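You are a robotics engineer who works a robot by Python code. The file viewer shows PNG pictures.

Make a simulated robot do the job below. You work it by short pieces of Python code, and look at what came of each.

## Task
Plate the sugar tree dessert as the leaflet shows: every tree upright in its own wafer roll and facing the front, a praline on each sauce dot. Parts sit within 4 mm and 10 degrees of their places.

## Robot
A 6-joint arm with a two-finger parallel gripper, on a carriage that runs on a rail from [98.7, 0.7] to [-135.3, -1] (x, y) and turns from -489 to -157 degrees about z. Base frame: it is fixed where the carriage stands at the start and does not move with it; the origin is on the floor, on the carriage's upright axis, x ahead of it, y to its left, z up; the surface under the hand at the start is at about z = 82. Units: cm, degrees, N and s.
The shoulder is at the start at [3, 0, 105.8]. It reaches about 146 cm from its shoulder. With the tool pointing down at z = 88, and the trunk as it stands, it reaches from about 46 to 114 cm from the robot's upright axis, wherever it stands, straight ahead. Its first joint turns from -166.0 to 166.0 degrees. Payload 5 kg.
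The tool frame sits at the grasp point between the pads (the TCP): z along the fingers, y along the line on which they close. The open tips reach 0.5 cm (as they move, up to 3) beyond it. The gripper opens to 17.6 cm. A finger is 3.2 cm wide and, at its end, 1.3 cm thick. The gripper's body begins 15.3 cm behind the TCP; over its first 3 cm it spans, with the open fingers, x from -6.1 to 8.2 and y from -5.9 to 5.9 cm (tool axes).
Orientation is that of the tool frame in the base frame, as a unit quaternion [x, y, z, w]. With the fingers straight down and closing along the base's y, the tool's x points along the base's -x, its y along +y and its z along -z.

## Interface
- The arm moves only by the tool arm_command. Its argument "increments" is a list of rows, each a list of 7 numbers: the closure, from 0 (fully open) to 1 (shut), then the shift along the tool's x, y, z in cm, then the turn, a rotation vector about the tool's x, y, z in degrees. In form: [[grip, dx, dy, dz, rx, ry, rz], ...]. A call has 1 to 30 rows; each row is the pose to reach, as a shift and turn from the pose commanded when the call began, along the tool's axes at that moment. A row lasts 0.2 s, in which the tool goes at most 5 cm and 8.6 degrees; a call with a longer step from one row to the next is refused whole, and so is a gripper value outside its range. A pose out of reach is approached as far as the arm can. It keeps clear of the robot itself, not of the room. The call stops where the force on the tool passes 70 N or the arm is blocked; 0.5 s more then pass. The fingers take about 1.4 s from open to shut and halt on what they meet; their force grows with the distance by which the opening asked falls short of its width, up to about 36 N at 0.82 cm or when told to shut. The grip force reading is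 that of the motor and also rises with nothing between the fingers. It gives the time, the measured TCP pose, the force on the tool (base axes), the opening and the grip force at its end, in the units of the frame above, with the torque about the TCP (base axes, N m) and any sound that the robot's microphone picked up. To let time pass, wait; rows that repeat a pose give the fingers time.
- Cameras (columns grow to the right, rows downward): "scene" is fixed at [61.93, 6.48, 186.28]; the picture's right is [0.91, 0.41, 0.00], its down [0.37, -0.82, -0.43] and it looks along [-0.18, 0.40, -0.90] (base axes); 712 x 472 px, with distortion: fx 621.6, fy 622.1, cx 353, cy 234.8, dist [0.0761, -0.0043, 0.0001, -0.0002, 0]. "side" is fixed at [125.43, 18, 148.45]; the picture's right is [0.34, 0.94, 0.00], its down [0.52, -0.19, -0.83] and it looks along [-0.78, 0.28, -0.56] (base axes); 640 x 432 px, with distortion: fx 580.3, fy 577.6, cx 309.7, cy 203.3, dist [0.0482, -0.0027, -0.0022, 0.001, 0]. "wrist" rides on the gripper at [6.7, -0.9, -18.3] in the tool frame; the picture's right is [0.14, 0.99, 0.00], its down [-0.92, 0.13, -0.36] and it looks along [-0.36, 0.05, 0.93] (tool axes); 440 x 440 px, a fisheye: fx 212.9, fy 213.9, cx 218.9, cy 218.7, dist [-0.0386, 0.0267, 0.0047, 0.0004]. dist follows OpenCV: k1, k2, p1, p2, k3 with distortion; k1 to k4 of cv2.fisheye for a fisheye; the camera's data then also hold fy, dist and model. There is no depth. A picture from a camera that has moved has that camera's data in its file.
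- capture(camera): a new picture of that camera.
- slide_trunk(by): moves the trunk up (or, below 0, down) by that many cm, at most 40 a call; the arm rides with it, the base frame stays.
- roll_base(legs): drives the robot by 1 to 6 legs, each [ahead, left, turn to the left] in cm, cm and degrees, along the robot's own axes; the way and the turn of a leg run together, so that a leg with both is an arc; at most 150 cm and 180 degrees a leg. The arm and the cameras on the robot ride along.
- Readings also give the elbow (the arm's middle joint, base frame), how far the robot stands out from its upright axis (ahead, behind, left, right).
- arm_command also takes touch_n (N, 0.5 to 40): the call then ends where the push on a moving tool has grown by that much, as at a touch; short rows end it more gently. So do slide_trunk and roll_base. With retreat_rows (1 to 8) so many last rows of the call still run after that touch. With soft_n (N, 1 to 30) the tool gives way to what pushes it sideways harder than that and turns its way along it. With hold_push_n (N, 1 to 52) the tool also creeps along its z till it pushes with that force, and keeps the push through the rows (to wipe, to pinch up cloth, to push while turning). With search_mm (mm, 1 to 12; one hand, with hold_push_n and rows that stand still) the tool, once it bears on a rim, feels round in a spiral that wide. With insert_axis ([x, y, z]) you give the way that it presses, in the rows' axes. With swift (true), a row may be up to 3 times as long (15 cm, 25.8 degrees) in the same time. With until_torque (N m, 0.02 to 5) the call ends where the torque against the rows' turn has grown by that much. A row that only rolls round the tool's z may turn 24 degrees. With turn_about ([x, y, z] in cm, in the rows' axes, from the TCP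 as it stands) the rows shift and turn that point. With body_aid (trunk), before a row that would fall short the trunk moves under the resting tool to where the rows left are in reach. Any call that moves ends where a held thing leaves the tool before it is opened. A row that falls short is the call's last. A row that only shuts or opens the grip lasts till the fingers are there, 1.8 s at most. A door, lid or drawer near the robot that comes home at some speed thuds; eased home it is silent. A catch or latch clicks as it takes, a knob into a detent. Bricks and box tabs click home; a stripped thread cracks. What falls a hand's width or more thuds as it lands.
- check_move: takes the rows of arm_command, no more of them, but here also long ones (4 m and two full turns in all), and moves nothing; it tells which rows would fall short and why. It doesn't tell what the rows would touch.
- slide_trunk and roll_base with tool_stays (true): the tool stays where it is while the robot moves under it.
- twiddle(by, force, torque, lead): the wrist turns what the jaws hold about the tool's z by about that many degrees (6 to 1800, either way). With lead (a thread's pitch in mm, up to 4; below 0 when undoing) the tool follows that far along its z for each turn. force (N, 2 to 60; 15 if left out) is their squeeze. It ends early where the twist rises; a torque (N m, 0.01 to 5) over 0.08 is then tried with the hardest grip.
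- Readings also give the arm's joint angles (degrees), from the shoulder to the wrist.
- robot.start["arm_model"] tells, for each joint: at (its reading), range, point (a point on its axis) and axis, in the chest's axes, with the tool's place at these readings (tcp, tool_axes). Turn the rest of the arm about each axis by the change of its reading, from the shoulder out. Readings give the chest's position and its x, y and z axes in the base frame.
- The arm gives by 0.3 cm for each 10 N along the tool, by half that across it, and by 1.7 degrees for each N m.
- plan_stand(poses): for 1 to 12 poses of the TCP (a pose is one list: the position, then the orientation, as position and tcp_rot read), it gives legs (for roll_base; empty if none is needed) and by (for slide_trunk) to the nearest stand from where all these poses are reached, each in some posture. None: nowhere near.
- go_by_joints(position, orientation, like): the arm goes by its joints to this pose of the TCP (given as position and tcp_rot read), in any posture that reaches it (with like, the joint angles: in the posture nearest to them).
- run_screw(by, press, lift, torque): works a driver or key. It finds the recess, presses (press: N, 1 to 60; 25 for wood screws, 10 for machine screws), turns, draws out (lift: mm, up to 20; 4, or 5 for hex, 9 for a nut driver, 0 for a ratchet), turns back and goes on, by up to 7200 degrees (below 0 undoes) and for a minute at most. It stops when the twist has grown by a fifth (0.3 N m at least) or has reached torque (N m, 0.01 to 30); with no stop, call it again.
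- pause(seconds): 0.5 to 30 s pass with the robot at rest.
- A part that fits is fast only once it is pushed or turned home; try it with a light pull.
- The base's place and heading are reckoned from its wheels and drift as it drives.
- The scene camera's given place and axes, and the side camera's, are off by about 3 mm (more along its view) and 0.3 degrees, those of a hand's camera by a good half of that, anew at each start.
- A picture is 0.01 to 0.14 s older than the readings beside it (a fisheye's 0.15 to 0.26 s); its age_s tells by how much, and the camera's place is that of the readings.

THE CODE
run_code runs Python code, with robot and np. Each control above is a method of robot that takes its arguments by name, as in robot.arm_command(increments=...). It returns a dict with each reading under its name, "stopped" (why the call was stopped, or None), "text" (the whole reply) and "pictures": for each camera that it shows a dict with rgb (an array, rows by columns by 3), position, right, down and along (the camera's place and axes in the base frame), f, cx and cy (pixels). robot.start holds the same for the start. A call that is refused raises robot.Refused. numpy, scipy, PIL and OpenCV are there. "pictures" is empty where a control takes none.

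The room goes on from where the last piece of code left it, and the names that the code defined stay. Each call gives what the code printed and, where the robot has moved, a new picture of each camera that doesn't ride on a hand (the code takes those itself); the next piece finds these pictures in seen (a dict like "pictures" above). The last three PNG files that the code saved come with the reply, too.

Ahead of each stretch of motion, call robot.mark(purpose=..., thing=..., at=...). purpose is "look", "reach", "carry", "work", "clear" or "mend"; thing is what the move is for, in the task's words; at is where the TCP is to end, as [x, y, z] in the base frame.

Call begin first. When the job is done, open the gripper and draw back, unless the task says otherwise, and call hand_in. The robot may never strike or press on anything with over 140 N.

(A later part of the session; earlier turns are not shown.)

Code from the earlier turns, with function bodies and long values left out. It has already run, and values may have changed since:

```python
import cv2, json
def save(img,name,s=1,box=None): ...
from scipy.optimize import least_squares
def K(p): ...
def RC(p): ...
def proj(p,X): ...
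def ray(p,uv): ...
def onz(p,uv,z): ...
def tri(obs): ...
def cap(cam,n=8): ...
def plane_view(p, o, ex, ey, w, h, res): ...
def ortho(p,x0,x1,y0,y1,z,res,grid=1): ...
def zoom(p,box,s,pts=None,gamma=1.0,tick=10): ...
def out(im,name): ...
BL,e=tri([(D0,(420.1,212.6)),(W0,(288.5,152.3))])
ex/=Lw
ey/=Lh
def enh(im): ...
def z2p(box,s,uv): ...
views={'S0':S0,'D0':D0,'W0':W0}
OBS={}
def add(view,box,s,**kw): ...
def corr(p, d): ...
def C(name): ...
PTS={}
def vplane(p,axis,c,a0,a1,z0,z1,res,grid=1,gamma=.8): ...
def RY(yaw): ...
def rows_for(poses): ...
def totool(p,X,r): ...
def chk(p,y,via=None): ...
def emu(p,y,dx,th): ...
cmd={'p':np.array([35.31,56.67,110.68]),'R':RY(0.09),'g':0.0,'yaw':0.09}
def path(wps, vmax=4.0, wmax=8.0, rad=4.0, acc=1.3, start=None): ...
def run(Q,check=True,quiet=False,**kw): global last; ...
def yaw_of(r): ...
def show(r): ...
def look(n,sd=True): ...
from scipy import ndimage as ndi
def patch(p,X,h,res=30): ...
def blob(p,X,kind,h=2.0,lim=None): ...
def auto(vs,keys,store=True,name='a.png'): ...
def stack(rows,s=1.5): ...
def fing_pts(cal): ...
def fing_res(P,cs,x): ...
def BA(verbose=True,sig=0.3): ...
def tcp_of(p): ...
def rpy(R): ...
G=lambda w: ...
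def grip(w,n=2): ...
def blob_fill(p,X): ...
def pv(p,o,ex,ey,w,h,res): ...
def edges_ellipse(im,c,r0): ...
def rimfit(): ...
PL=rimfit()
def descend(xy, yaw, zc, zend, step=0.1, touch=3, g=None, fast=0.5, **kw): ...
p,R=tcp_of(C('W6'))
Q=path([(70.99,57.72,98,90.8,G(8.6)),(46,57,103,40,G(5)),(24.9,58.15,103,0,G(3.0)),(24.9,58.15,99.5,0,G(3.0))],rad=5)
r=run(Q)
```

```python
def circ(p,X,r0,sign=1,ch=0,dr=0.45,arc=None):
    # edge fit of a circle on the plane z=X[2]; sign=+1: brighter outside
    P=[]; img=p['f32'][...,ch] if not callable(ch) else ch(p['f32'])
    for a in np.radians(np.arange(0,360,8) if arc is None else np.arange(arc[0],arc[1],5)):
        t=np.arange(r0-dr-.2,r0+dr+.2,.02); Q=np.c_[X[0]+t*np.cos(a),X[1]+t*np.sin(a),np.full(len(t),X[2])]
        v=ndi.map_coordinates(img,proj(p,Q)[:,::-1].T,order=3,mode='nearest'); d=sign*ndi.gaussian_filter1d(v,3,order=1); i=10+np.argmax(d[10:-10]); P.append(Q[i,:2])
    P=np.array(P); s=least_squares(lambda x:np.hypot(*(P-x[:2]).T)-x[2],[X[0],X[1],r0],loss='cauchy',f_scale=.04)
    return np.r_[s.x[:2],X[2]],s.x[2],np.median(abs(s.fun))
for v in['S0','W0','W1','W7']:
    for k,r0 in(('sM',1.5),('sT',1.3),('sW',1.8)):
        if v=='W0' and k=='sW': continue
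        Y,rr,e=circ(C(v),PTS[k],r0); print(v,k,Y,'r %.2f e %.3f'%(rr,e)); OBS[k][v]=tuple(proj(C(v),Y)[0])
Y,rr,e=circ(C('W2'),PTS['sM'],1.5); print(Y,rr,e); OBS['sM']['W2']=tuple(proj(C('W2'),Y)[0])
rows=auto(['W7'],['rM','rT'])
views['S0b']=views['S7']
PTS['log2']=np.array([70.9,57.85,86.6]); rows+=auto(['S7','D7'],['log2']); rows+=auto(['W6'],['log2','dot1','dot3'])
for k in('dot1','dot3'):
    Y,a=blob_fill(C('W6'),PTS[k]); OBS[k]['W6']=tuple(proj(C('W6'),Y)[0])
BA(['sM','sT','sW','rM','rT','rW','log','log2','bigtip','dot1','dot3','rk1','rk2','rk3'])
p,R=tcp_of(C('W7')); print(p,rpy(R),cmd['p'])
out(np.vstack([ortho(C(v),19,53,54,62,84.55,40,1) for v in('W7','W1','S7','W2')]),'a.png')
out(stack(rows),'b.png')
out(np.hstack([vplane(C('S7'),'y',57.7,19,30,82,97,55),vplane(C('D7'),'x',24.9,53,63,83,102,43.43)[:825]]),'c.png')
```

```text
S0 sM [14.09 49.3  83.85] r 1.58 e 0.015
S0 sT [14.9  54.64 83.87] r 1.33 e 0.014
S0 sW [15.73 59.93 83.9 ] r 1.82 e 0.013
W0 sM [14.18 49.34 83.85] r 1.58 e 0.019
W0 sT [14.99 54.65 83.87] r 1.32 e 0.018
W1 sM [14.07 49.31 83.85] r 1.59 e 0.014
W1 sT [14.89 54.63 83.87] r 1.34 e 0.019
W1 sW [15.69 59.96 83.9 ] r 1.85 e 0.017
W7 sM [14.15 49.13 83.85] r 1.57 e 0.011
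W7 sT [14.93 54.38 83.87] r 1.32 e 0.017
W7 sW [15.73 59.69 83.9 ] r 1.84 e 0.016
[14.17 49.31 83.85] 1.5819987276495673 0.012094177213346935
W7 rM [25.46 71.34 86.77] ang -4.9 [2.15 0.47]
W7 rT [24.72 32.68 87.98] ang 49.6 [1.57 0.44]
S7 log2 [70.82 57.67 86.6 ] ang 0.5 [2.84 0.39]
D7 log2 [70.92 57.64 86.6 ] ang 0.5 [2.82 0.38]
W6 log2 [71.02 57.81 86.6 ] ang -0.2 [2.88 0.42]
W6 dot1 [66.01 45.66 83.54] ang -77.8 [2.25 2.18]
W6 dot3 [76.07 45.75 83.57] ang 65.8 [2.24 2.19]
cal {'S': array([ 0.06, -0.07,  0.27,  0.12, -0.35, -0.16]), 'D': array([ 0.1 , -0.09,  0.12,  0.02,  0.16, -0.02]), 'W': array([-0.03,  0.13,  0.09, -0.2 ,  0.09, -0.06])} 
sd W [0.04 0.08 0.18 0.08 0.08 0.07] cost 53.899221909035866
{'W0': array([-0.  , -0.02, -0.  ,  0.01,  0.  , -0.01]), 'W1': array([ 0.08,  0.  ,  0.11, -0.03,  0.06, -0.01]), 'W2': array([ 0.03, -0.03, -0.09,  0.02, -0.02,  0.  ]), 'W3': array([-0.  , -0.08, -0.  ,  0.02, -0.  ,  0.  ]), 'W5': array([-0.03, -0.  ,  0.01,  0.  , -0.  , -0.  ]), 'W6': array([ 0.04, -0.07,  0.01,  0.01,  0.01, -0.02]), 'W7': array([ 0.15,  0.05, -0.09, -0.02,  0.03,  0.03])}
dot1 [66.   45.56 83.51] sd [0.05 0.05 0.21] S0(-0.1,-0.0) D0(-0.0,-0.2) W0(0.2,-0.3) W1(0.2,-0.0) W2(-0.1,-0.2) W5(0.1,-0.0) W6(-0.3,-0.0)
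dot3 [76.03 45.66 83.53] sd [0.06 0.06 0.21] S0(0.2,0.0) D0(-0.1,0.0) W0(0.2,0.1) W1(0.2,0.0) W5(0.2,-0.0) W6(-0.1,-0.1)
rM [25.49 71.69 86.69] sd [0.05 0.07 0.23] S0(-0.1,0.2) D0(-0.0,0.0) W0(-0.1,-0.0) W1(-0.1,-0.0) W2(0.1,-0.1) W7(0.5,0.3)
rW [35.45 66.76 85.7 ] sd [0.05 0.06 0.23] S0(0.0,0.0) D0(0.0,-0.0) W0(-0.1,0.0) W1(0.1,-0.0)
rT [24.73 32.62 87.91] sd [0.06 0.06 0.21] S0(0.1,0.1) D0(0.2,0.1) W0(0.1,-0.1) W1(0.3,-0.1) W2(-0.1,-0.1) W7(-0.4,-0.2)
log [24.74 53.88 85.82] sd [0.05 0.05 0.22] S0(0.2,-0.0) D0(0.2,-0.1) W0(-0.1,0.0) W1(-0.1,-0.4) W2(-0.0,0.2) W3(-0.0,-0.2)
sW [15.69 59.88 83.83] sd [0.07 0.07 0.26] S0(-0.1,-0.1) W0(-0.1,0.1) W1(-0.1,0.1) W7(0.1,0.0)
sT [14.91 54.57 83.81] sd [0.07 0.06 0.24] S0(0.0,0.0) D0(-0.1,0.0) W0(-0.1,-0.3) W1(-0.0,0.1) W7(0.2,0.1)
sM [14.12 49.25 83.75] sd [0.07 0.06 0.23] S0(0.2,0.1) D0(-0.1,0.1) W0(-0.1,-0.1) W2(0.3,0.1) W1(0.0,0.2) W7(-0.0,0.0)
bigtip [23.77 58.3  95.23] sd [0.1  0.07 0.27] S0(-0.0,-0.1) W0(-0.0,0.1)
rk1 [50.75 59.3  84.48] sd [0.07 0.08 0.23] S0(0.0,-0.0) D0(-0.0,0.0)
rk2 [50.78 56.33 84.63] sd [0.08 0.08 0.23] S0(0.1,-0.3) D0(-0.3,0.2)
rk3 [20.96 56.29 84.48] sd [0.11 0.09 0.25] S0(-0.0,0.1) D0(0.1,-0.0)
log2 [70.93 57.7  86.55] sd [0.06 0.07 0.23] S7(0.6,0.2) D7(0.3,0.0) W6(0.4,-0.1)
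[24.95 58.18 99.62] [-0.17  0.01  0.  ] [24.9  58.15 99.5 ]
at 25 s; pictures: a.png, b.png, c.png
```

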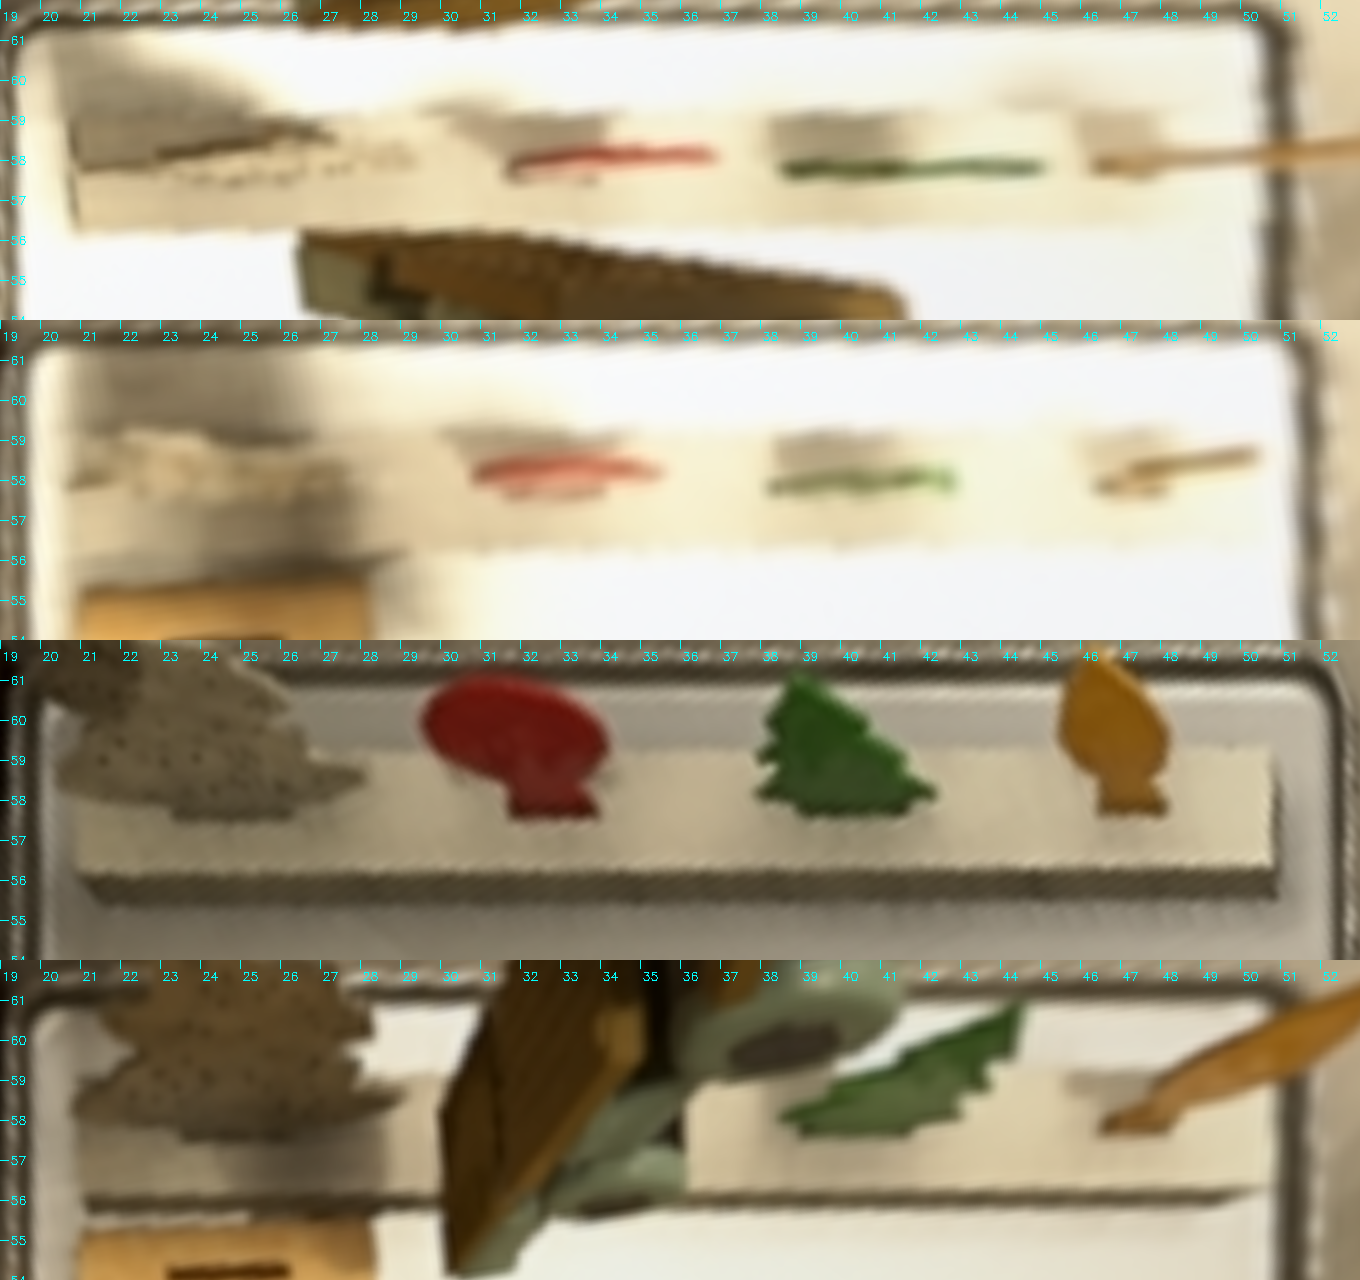

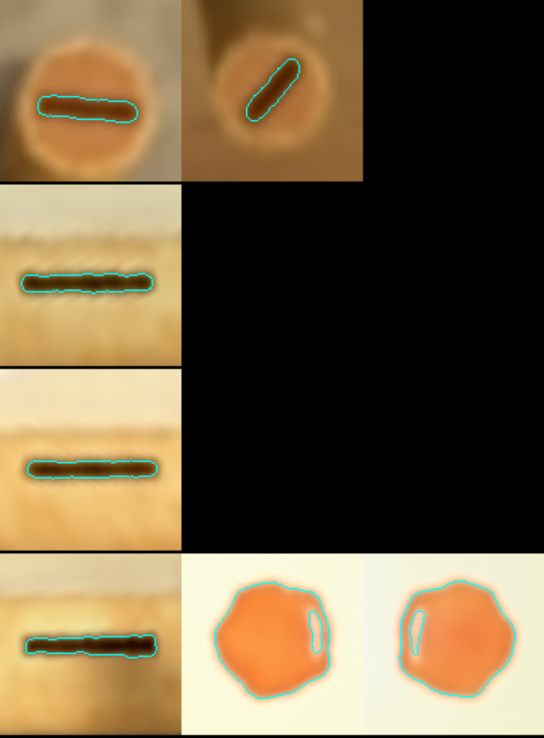

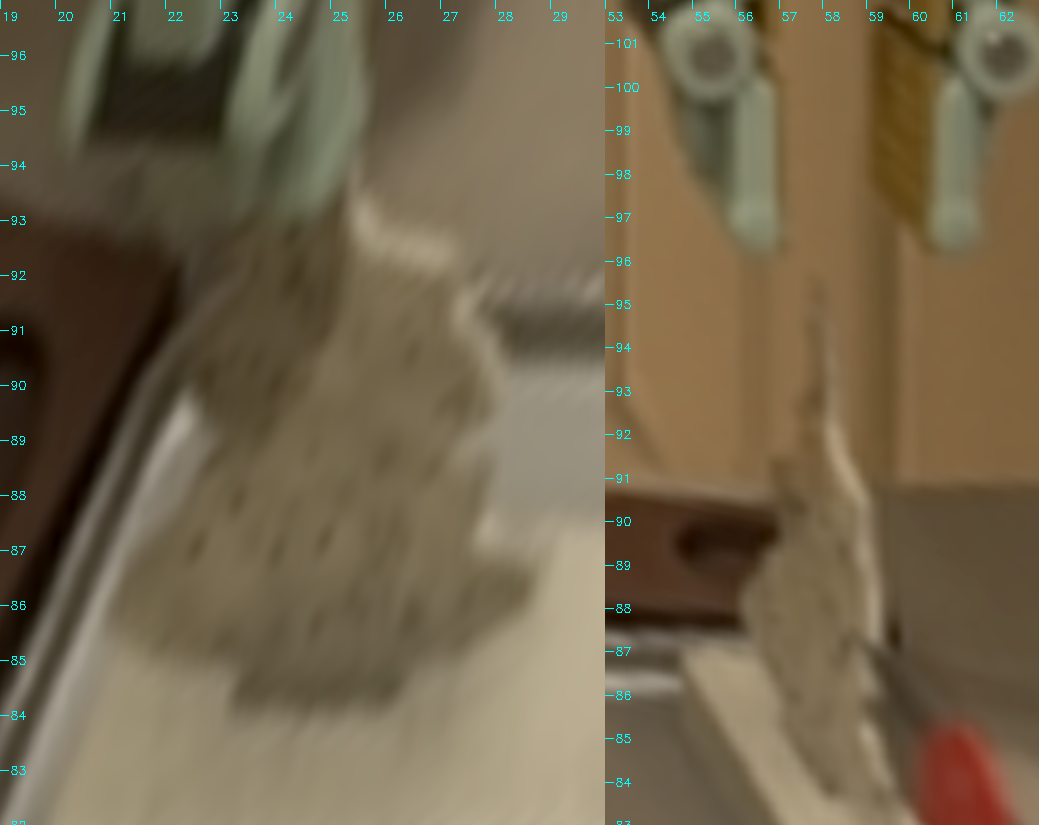

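```python
Q=path([(24.8,57.85,96,0,G(2.4)),(24.8,57.82,91.7,0,G(1.8))],vmax=2.0,rad=1.5)
r=run(Q); look(8)
p,R=tcp_of(C('W8')); print(p,rpy(R))
out(zoom(views['W8'],(170,140,270,260),10),'a.png')
out(np.hstack([vplane(C('S8'),'y',57.7,19,30,82,97,55),vplane(C('D8'),'x',24.9,53,63,82,97,55)]),'b.png')
```

```text
t 26.8 pos [24.91, 57.81, 91.68] cmd [24.8  57.82 91.7 ] rpy [-0.23 -0.11  0.11] F [-0.3, 0.0, -0.2] T [0.03, 0.0, -0.01] w 1.79 ff 0.0 []
[24.84 57.92 91.65] [-0.27 -0.06 -0.01]
at 27 s; pictures: scene, side, a.png, b.png
```

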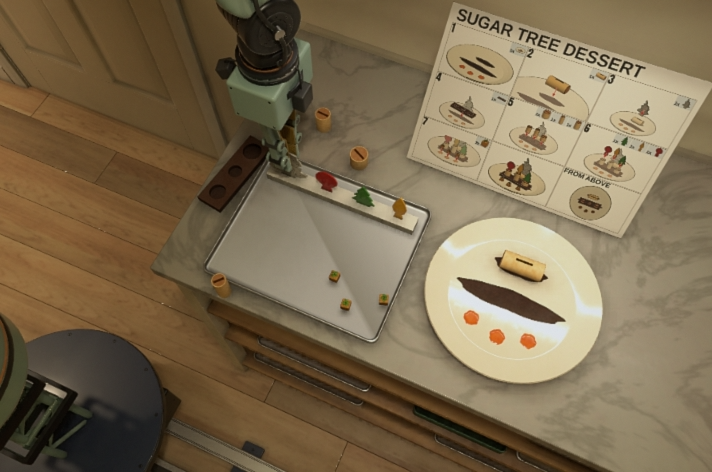

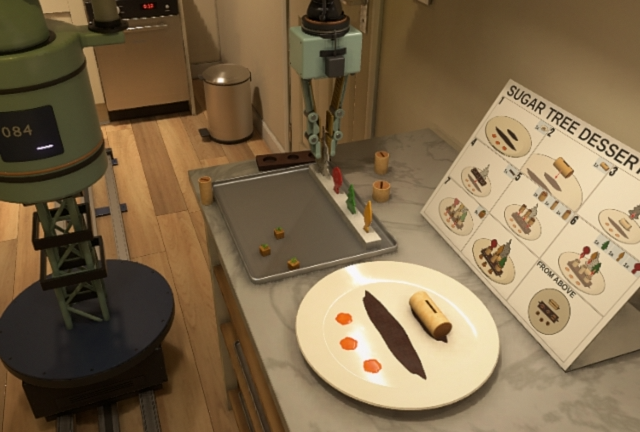

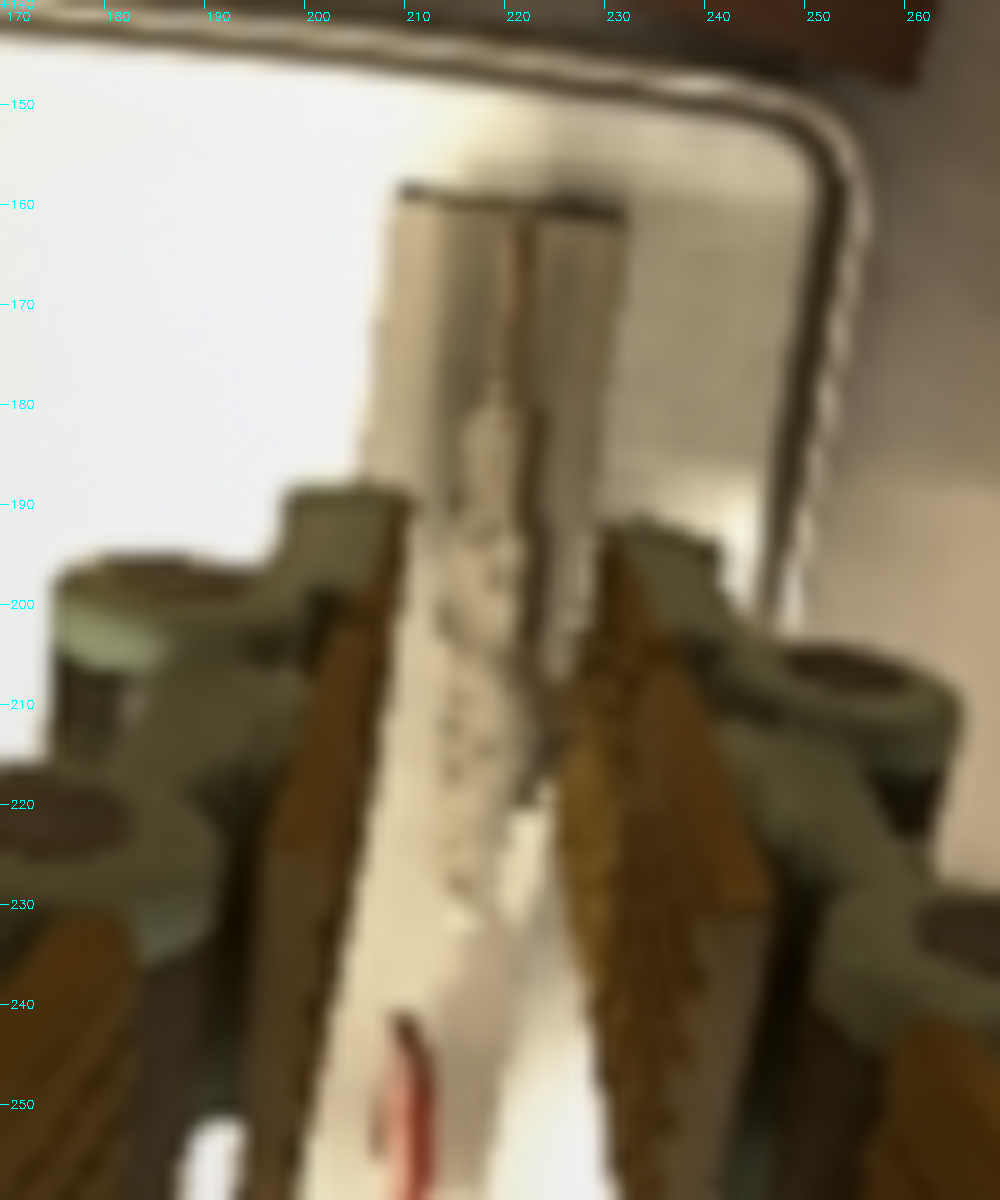

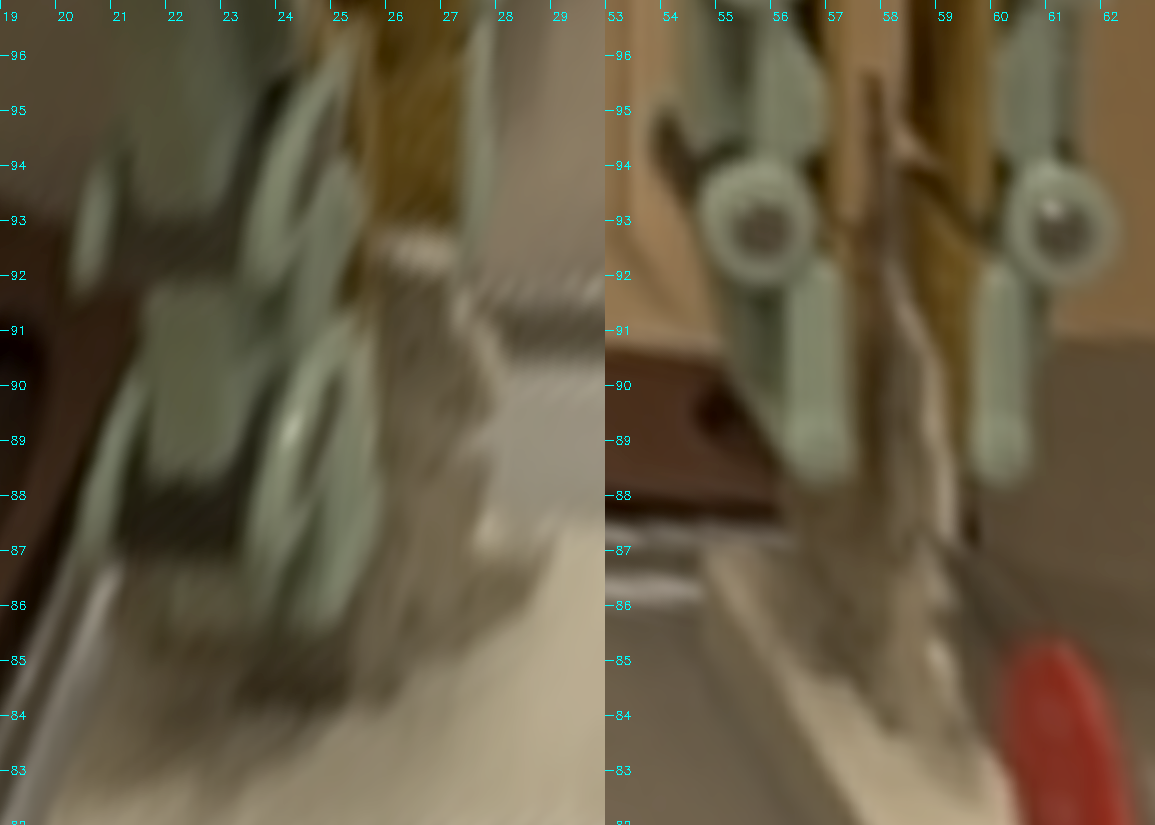

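```python
a=np.r_[cmd['p'],cmd['yaw'],0]
Q=np.array([a]*4); Q[:,4]=[G(1.1),G(0.6),G(0.03),G(0.03)]
r=run(Q,check=False); print(r['text'])
look(9)
p,R=tcp_of(C('W9')); print(p,rpy(R))
out(zoom(views['W9'],(170,140,270,260),10),'a.png')
out(np.hstack([vplane(C('S9'),'y',57.7,19,30,82,97,55),vplane(C('D9'),'x',24.9,53,63,82,97,55)]),'b.png')
```

```text
t 28.1 pos [24.9, 57.78, 91.68] cmd [24.8  57.82 91.7 ] rpy [-0.34 -0.11  0.  ] F [0.0, -2.0, 0.3] T [-0.11, 0.02, -0.03] w 0.25 ff 29.9 ['mean force: [-0.03, -0.64, -0.03]']
t: 28.1
position: [24.9, 57.78, 91.68]
tcp_rot: [0.0, 1.0, -0.003, 0.001]
contact_force: [0.0, -2.0, 0.3]
mean force: [-0.03, -0.64, -0.03]
ft_torque: [-0.11, 0.02, -0.03]
width: 0.25
finger_force: 29.9
joint angles: [-57.8, 45.4, 0.0, 115.9, -1.0, 18.9, 58.9]
elbow: [14.4, 42.0, 167.81]
joints allow a turn about the tool's z of: [110.0, -230.0]
trunk travel left (down, up): [-22.4, 12.6]
robot x, y, heading: [-15.24, -0.22, 0.2]
stands out: [136.5, 143.6, 65.1, 24.7]
chest position: [-14.65, -0.09, 125.71]
chest axes: [[1.0, 0.0014, 0.0], [-0.0014, 1.0, 0.0], [0.0, 0.0, 1.0]]
[24.82 57.87 91.61] [-0.52 -0.13 -0.04]
at 28 s; pictures: scene, side, a.png, b.png
```

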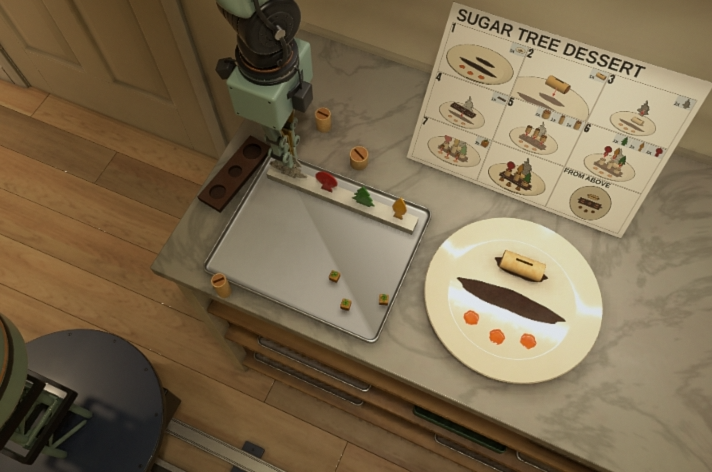

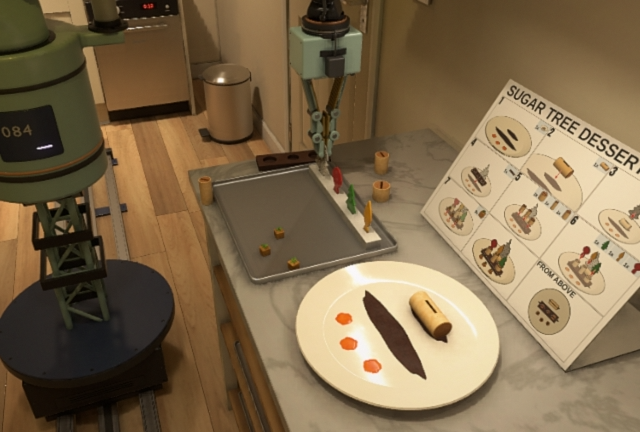

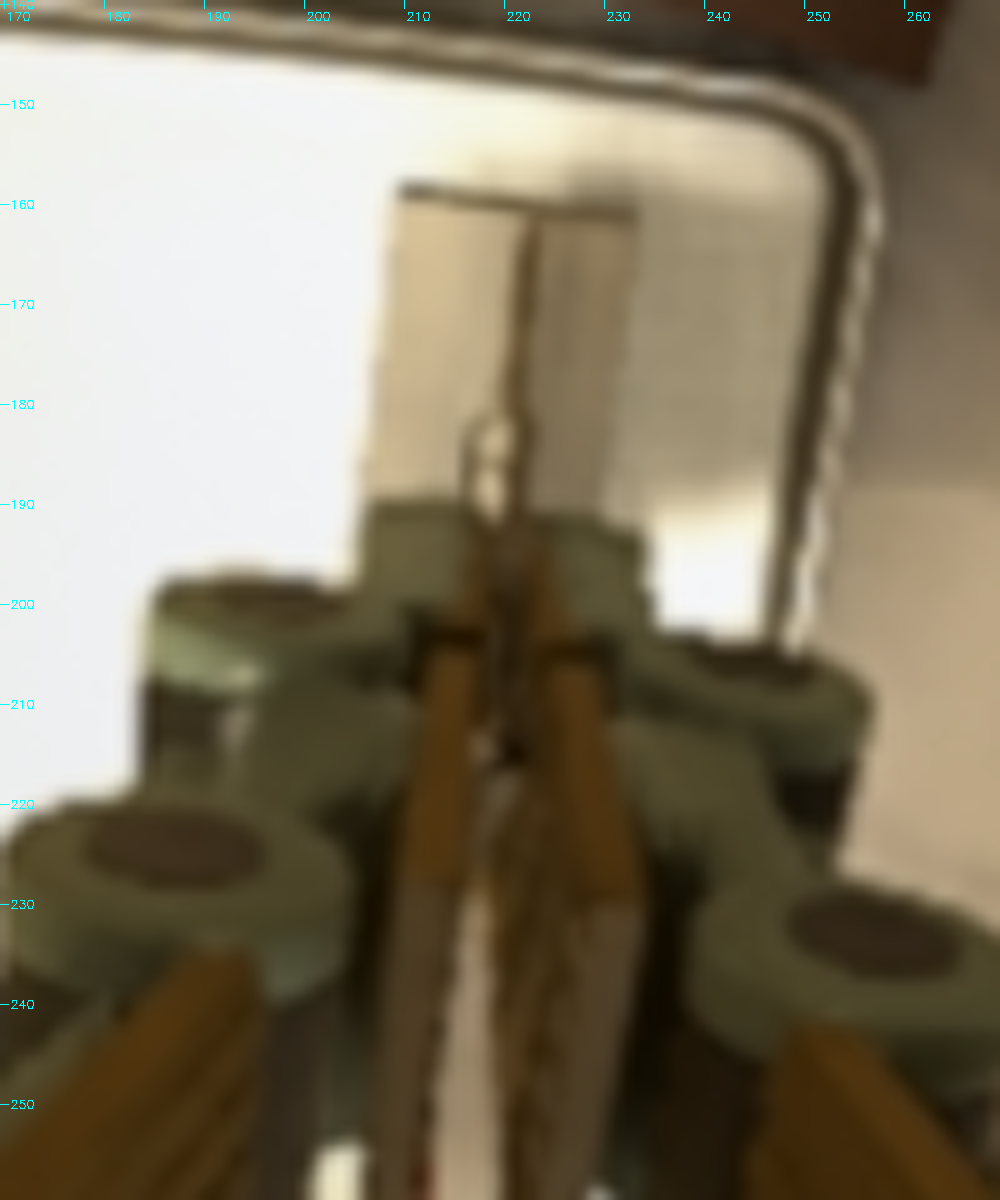

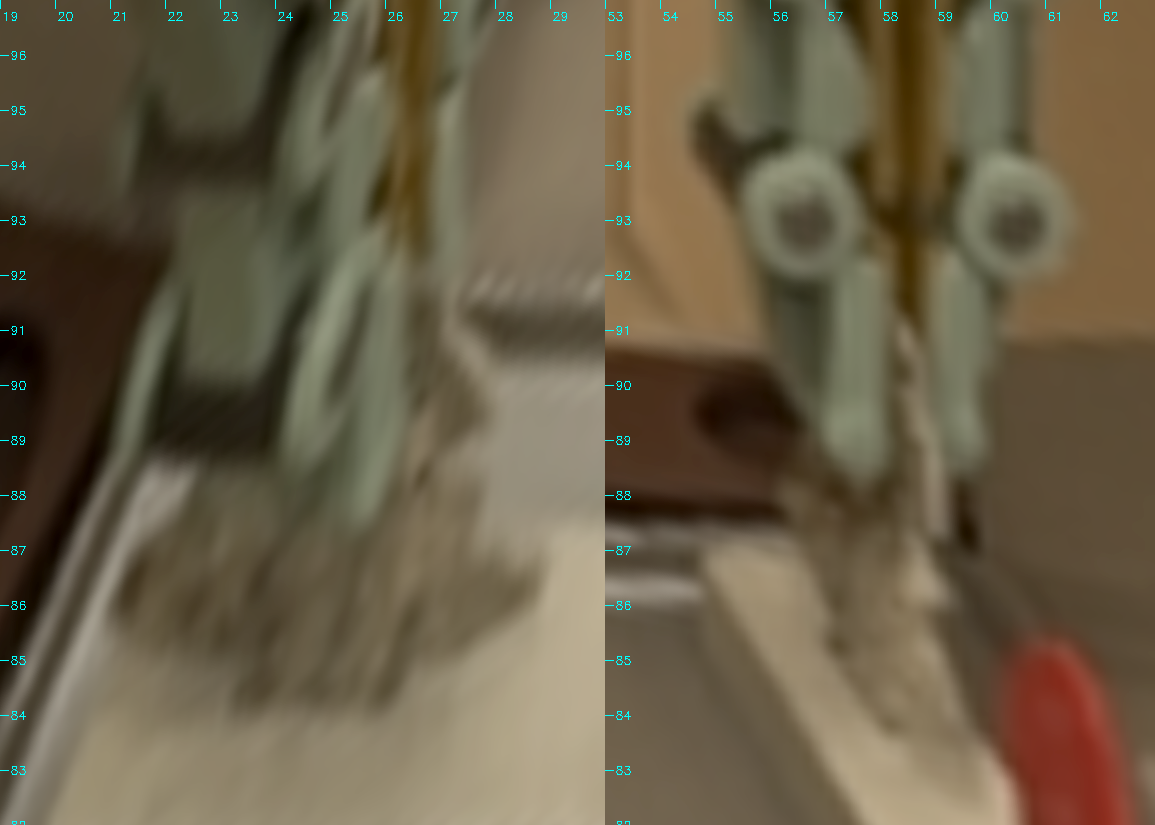

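```python
g=cmd['g']
robot.mark(purpose='carry',thing='big sugar tree',at=[70.9,57.7,93.8])
Q=path([(24.8,57.8,97.5,0,g),(28,53.5,99.5,0,g),(58,54.5,100,0.4,g),(70.98,57.68,100,0.4,g),(70.98,57.68,96.8,0.4,g)],rad=3,acc=1.0); print(len(Q)); print(Q[:6])
r=run(Q); look(10)
p,R=tcp_of(C('W10')); print(p,rpy(R))
out(zoom(views['W10'],(120,100,320,260),6),'a.png')
out(zoom(views['S10'],(485,215,565,295),12),'b.png')
out(zoom(views['D10'],(395,240,475,345),10),'c.png')
```

```text
18
[[24.8  57.82 92.6   0.    1.  ]
 [24.8  57.81 94.39  0.    1.  ]
 [25.18 57.29 96.97  0.    1.  ]
 [27.02 54.95 98.83  0.    1.  ]
 [30.6  53.6  99.54  0.03  1.  ]
 [34.59 53.72 99.61  0.09  1.  ]]
t 32.2 pos [70.94, 57.55, 96.83] cmd [70.98 57.68 96.8 ] rpy [0.12 0.11 0.57] F [0.4, -0.2, -0.4] T [0.04, -0.05, 0.0] w 0.25 ff 29.5 []
[70.99 57.56 96.95] [0.08 0.15 0.52]
at 32 s; pictures: scene, side, a.png, b.png, c.png
```

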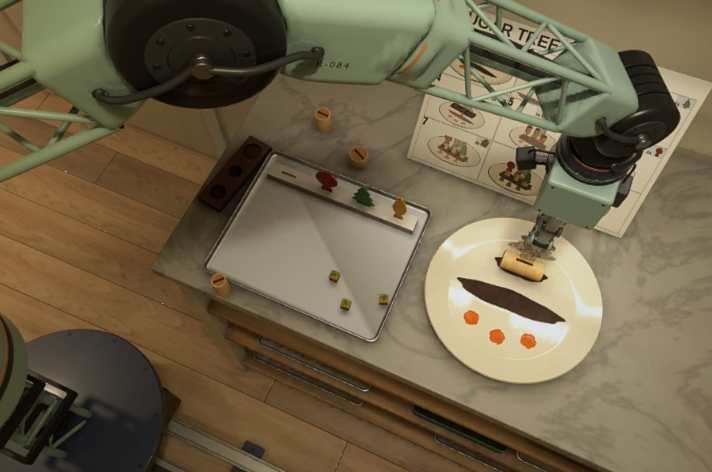

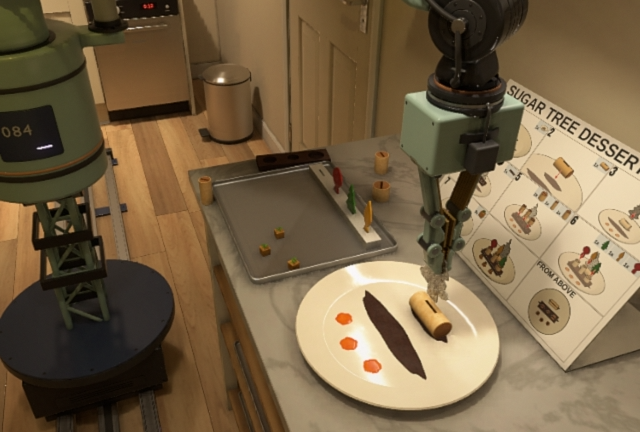

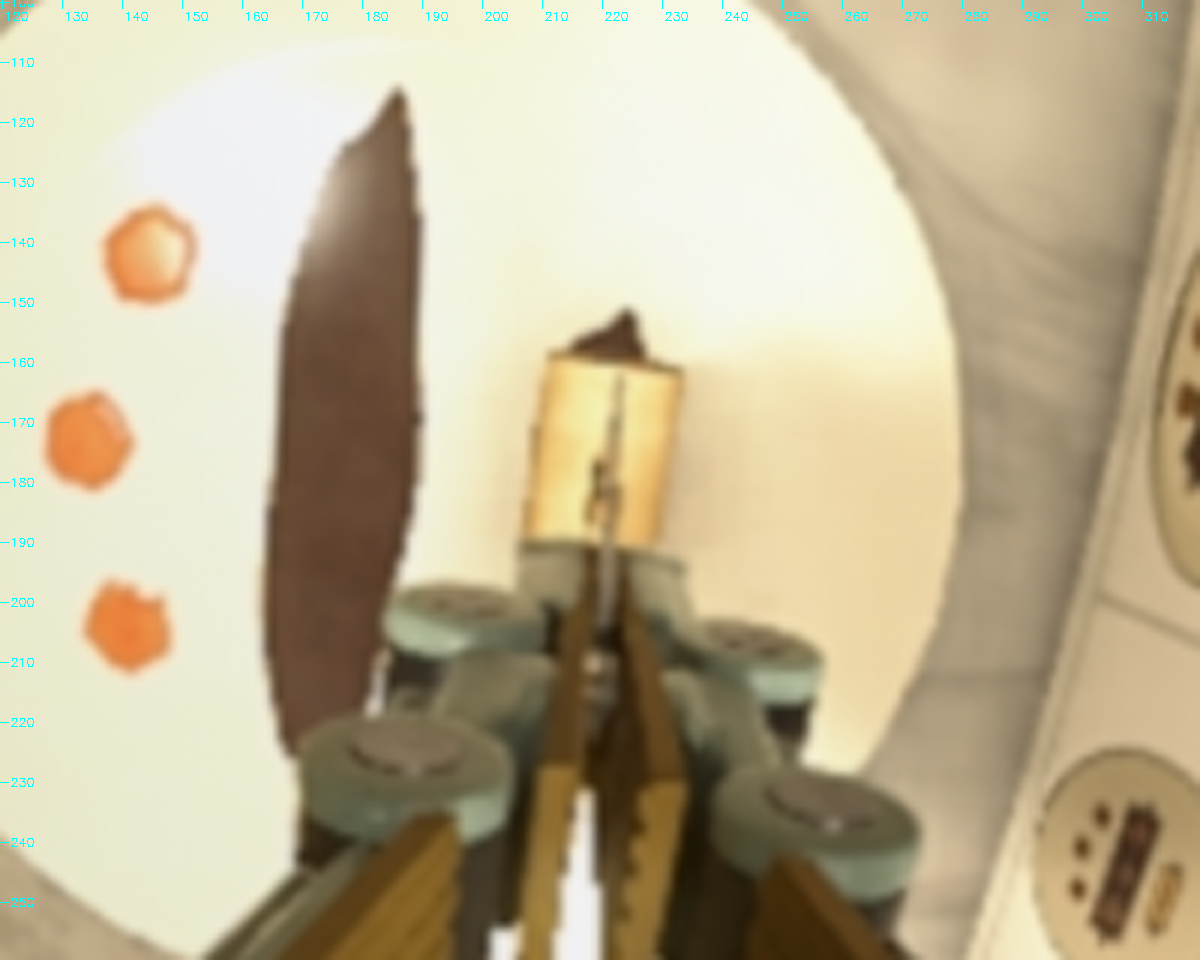

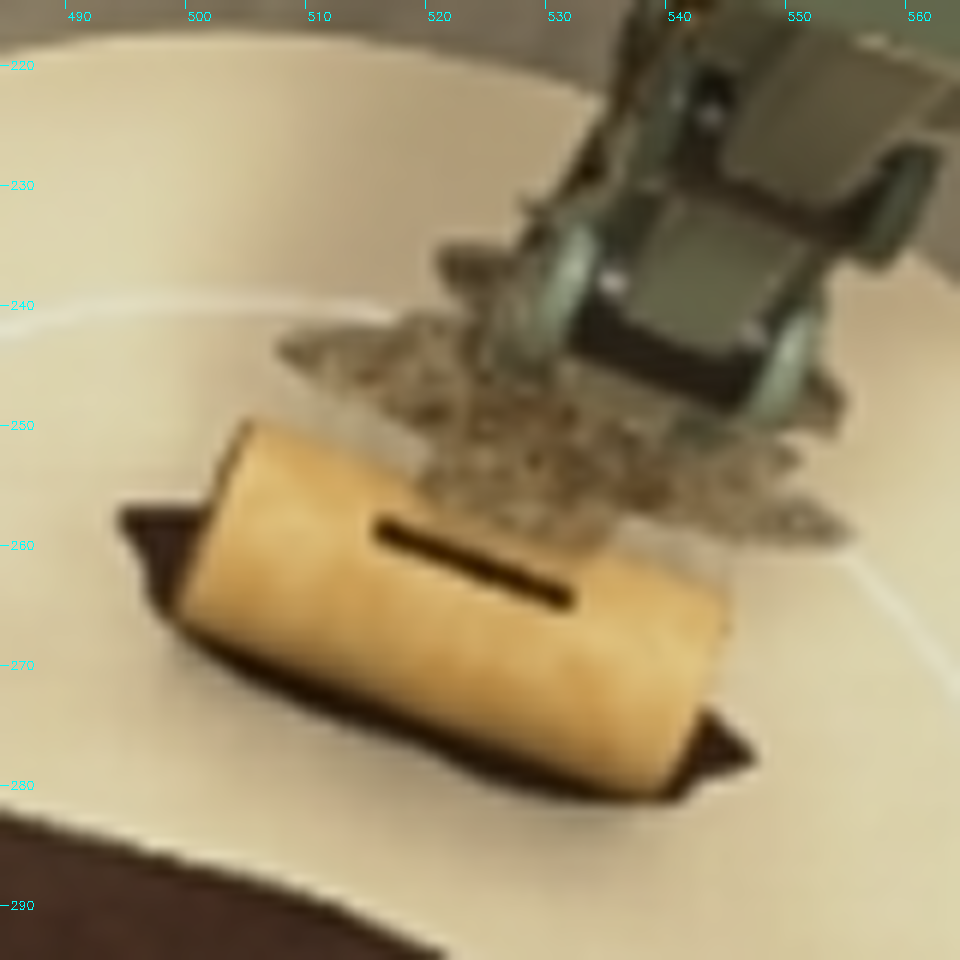

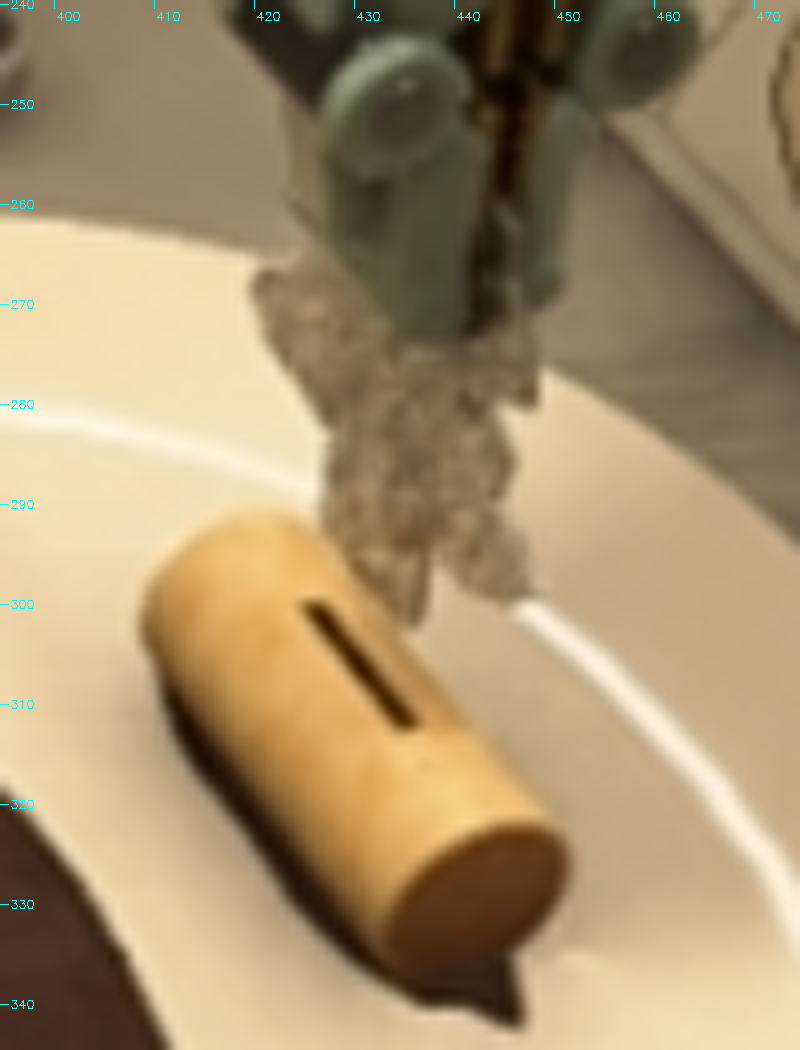

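```python
for k in('dot1','dot2','dot3'):
    Y,a=blob_fill(C('W10'),PTS[k]); print(k,Y,a); OBS[k]['W10']=tuple(proj(C('W10'),Y)[0])
add('W10',(120,100),6,Ll=(400,85),Sl=(629,307))
OBS['log2'].pop('W6')
rows=auto(['S10','D10'],['log2'],store=False)
BA(['log2','dot1','dot2','dot3','Ll','Sl'])
p,R=tcp_of(C('W10')); print(p,rpy(R))
def marks(im,a0,z1,res,pts):
    for a,z in pts: cv2.drawMarker(im,(int(round((a-a0)*res)),int(round((z1-z)*res))),(0,255,255),0,8,1)
    return im
out(np.hstack([vplane(C(v),'y',57.55,66,76,85,95,70,gamma=1) for v in('S10','D10')]),'a.png')
out(ortho(C('W10'),65,73,55,60,86.55,160,1),'b.png')
out(ortho(C('S10'),20,28,55,60,84.55,160,1),'c.png')
print(blob(C('S10'),np.array([24.8,57.8,84.55]),'slot')[:3],blob(C('D10'),np.array([24.8,57.8,84.55]),'slot')[:3])
```

```text
dot1 [66.11 45.32 83.51] 4.4911111111111115
dot2 [71.09 44.1  83.52] 4.84
dot3 [76.11 45.54 83.53] 4.54
S10 log2 [70.83 57.72 86.55] ang 0.6 [2.8  0.43]
D10 log2 [70.95 57.68 86.55] ang 1.1 [2.76 0.4 ]
cal {'S': array([ 0.08, -0.06,  0.29,  0.13, -0.37, -0.16]), 'D': array([ 0.05, -0.08,  0.19,  0.04,  0.18, -0.05]), 'W': array([-0.03,  0.13,  0.07, -0.2 ,  0.11, -0.03])} 
sd W [0.04 0.08 0.18 0.08 0.07 0.07] cost 56.49664654660512
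{'W0': array([-0.02, -0.02, -0.01,  0.01, -0.  , -0.02]), 'W1': array([ 0.07,  0.01,  0.1 , -0.04,  0.05, -0.02]), 'W10': array([ 0.04, -0.03,  0.04,  0.01,  0.02,  0.02]), 'W2': array([ 0.03, -0.02, -0.1 ,  0.02, -0.02, -0.01]), 'W3': array([ 0.  , -0.08, -0.  ,  0.02,  0.  ,  0.  ]), 'W5': array([-0.03, -0.01,  0.  ,  0.  , -0.  ,  0.  ]), 'W6': array([ 0.02, -0.07, -0.02,  0.02,  0.  ,  0.  ]), 'W7': array([ 0.14,  0.06, -0.09, -0.02,  0.02,  0.03])}
dot1 [66.01 45.54 83.57] sd [0.04 0.04 0.21] S0(0.1,0.1) D0(-0.0,-0.1) W0(0.1,-0.1) W1(0.2,0.1) W2(-0.3,-0.2) W5(-0.0,-0.2) W6(-0.1,-0.1) W10(0.8,-0.3)
dot2 [71.02 44.19 83.57] sd [0.05 0.05 0.21] S0(0.0,0.3) D0(0.1,-0.1) W0(0.0,-0.0) W1(0.1,0.0) W10(-0.0,-0.1)
dot3 [76.02 45.65 83.59] sd [0.05 0.05 0.21] S0(0.3,0.1) D0(-0.1,0.0) W0(0.2,0.2) W1(0.2,0.1) W5(0.1,-0.1) W6(0.2,-0.1) W10(0.1,-0.1)
Ll [61.2  51.46 83.54] sd [0.05 0.04 0.21] S0(-0.3,-0.0) D0(-0.1,-0.1) W0(-0.4,-0.1) W2(0.1,0.2) W5(-0.5,0.4) W10(-0.3,0.1)
Sl [66.06 57.85 83.53] sd [0.05 0.05 0.21] S0(-0.2,0.1) D0(-0.0,-0.1) W0(0.1,-0.3) W2(-0.1,0.4) W10(-0.2,0.3)
log2 [70.81 57.71 86.51] sd [0.06 0.07 0.22] S7(-0.0,0.1) D7(0.1,-0.0)
[70.97 57.61 96.9 ] [0.1  0.16 0.51]
(array([24.81, 57.76, 84.55]), np.float64(0.15596356517204413), array([2.88, 0.43])) (array([24.67, 57.76, 84.55]), np.float64(-1.1752734293462481), array([2.65, 0.44]))
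at 32 s; pictures: a.png, b.png, c.png
```

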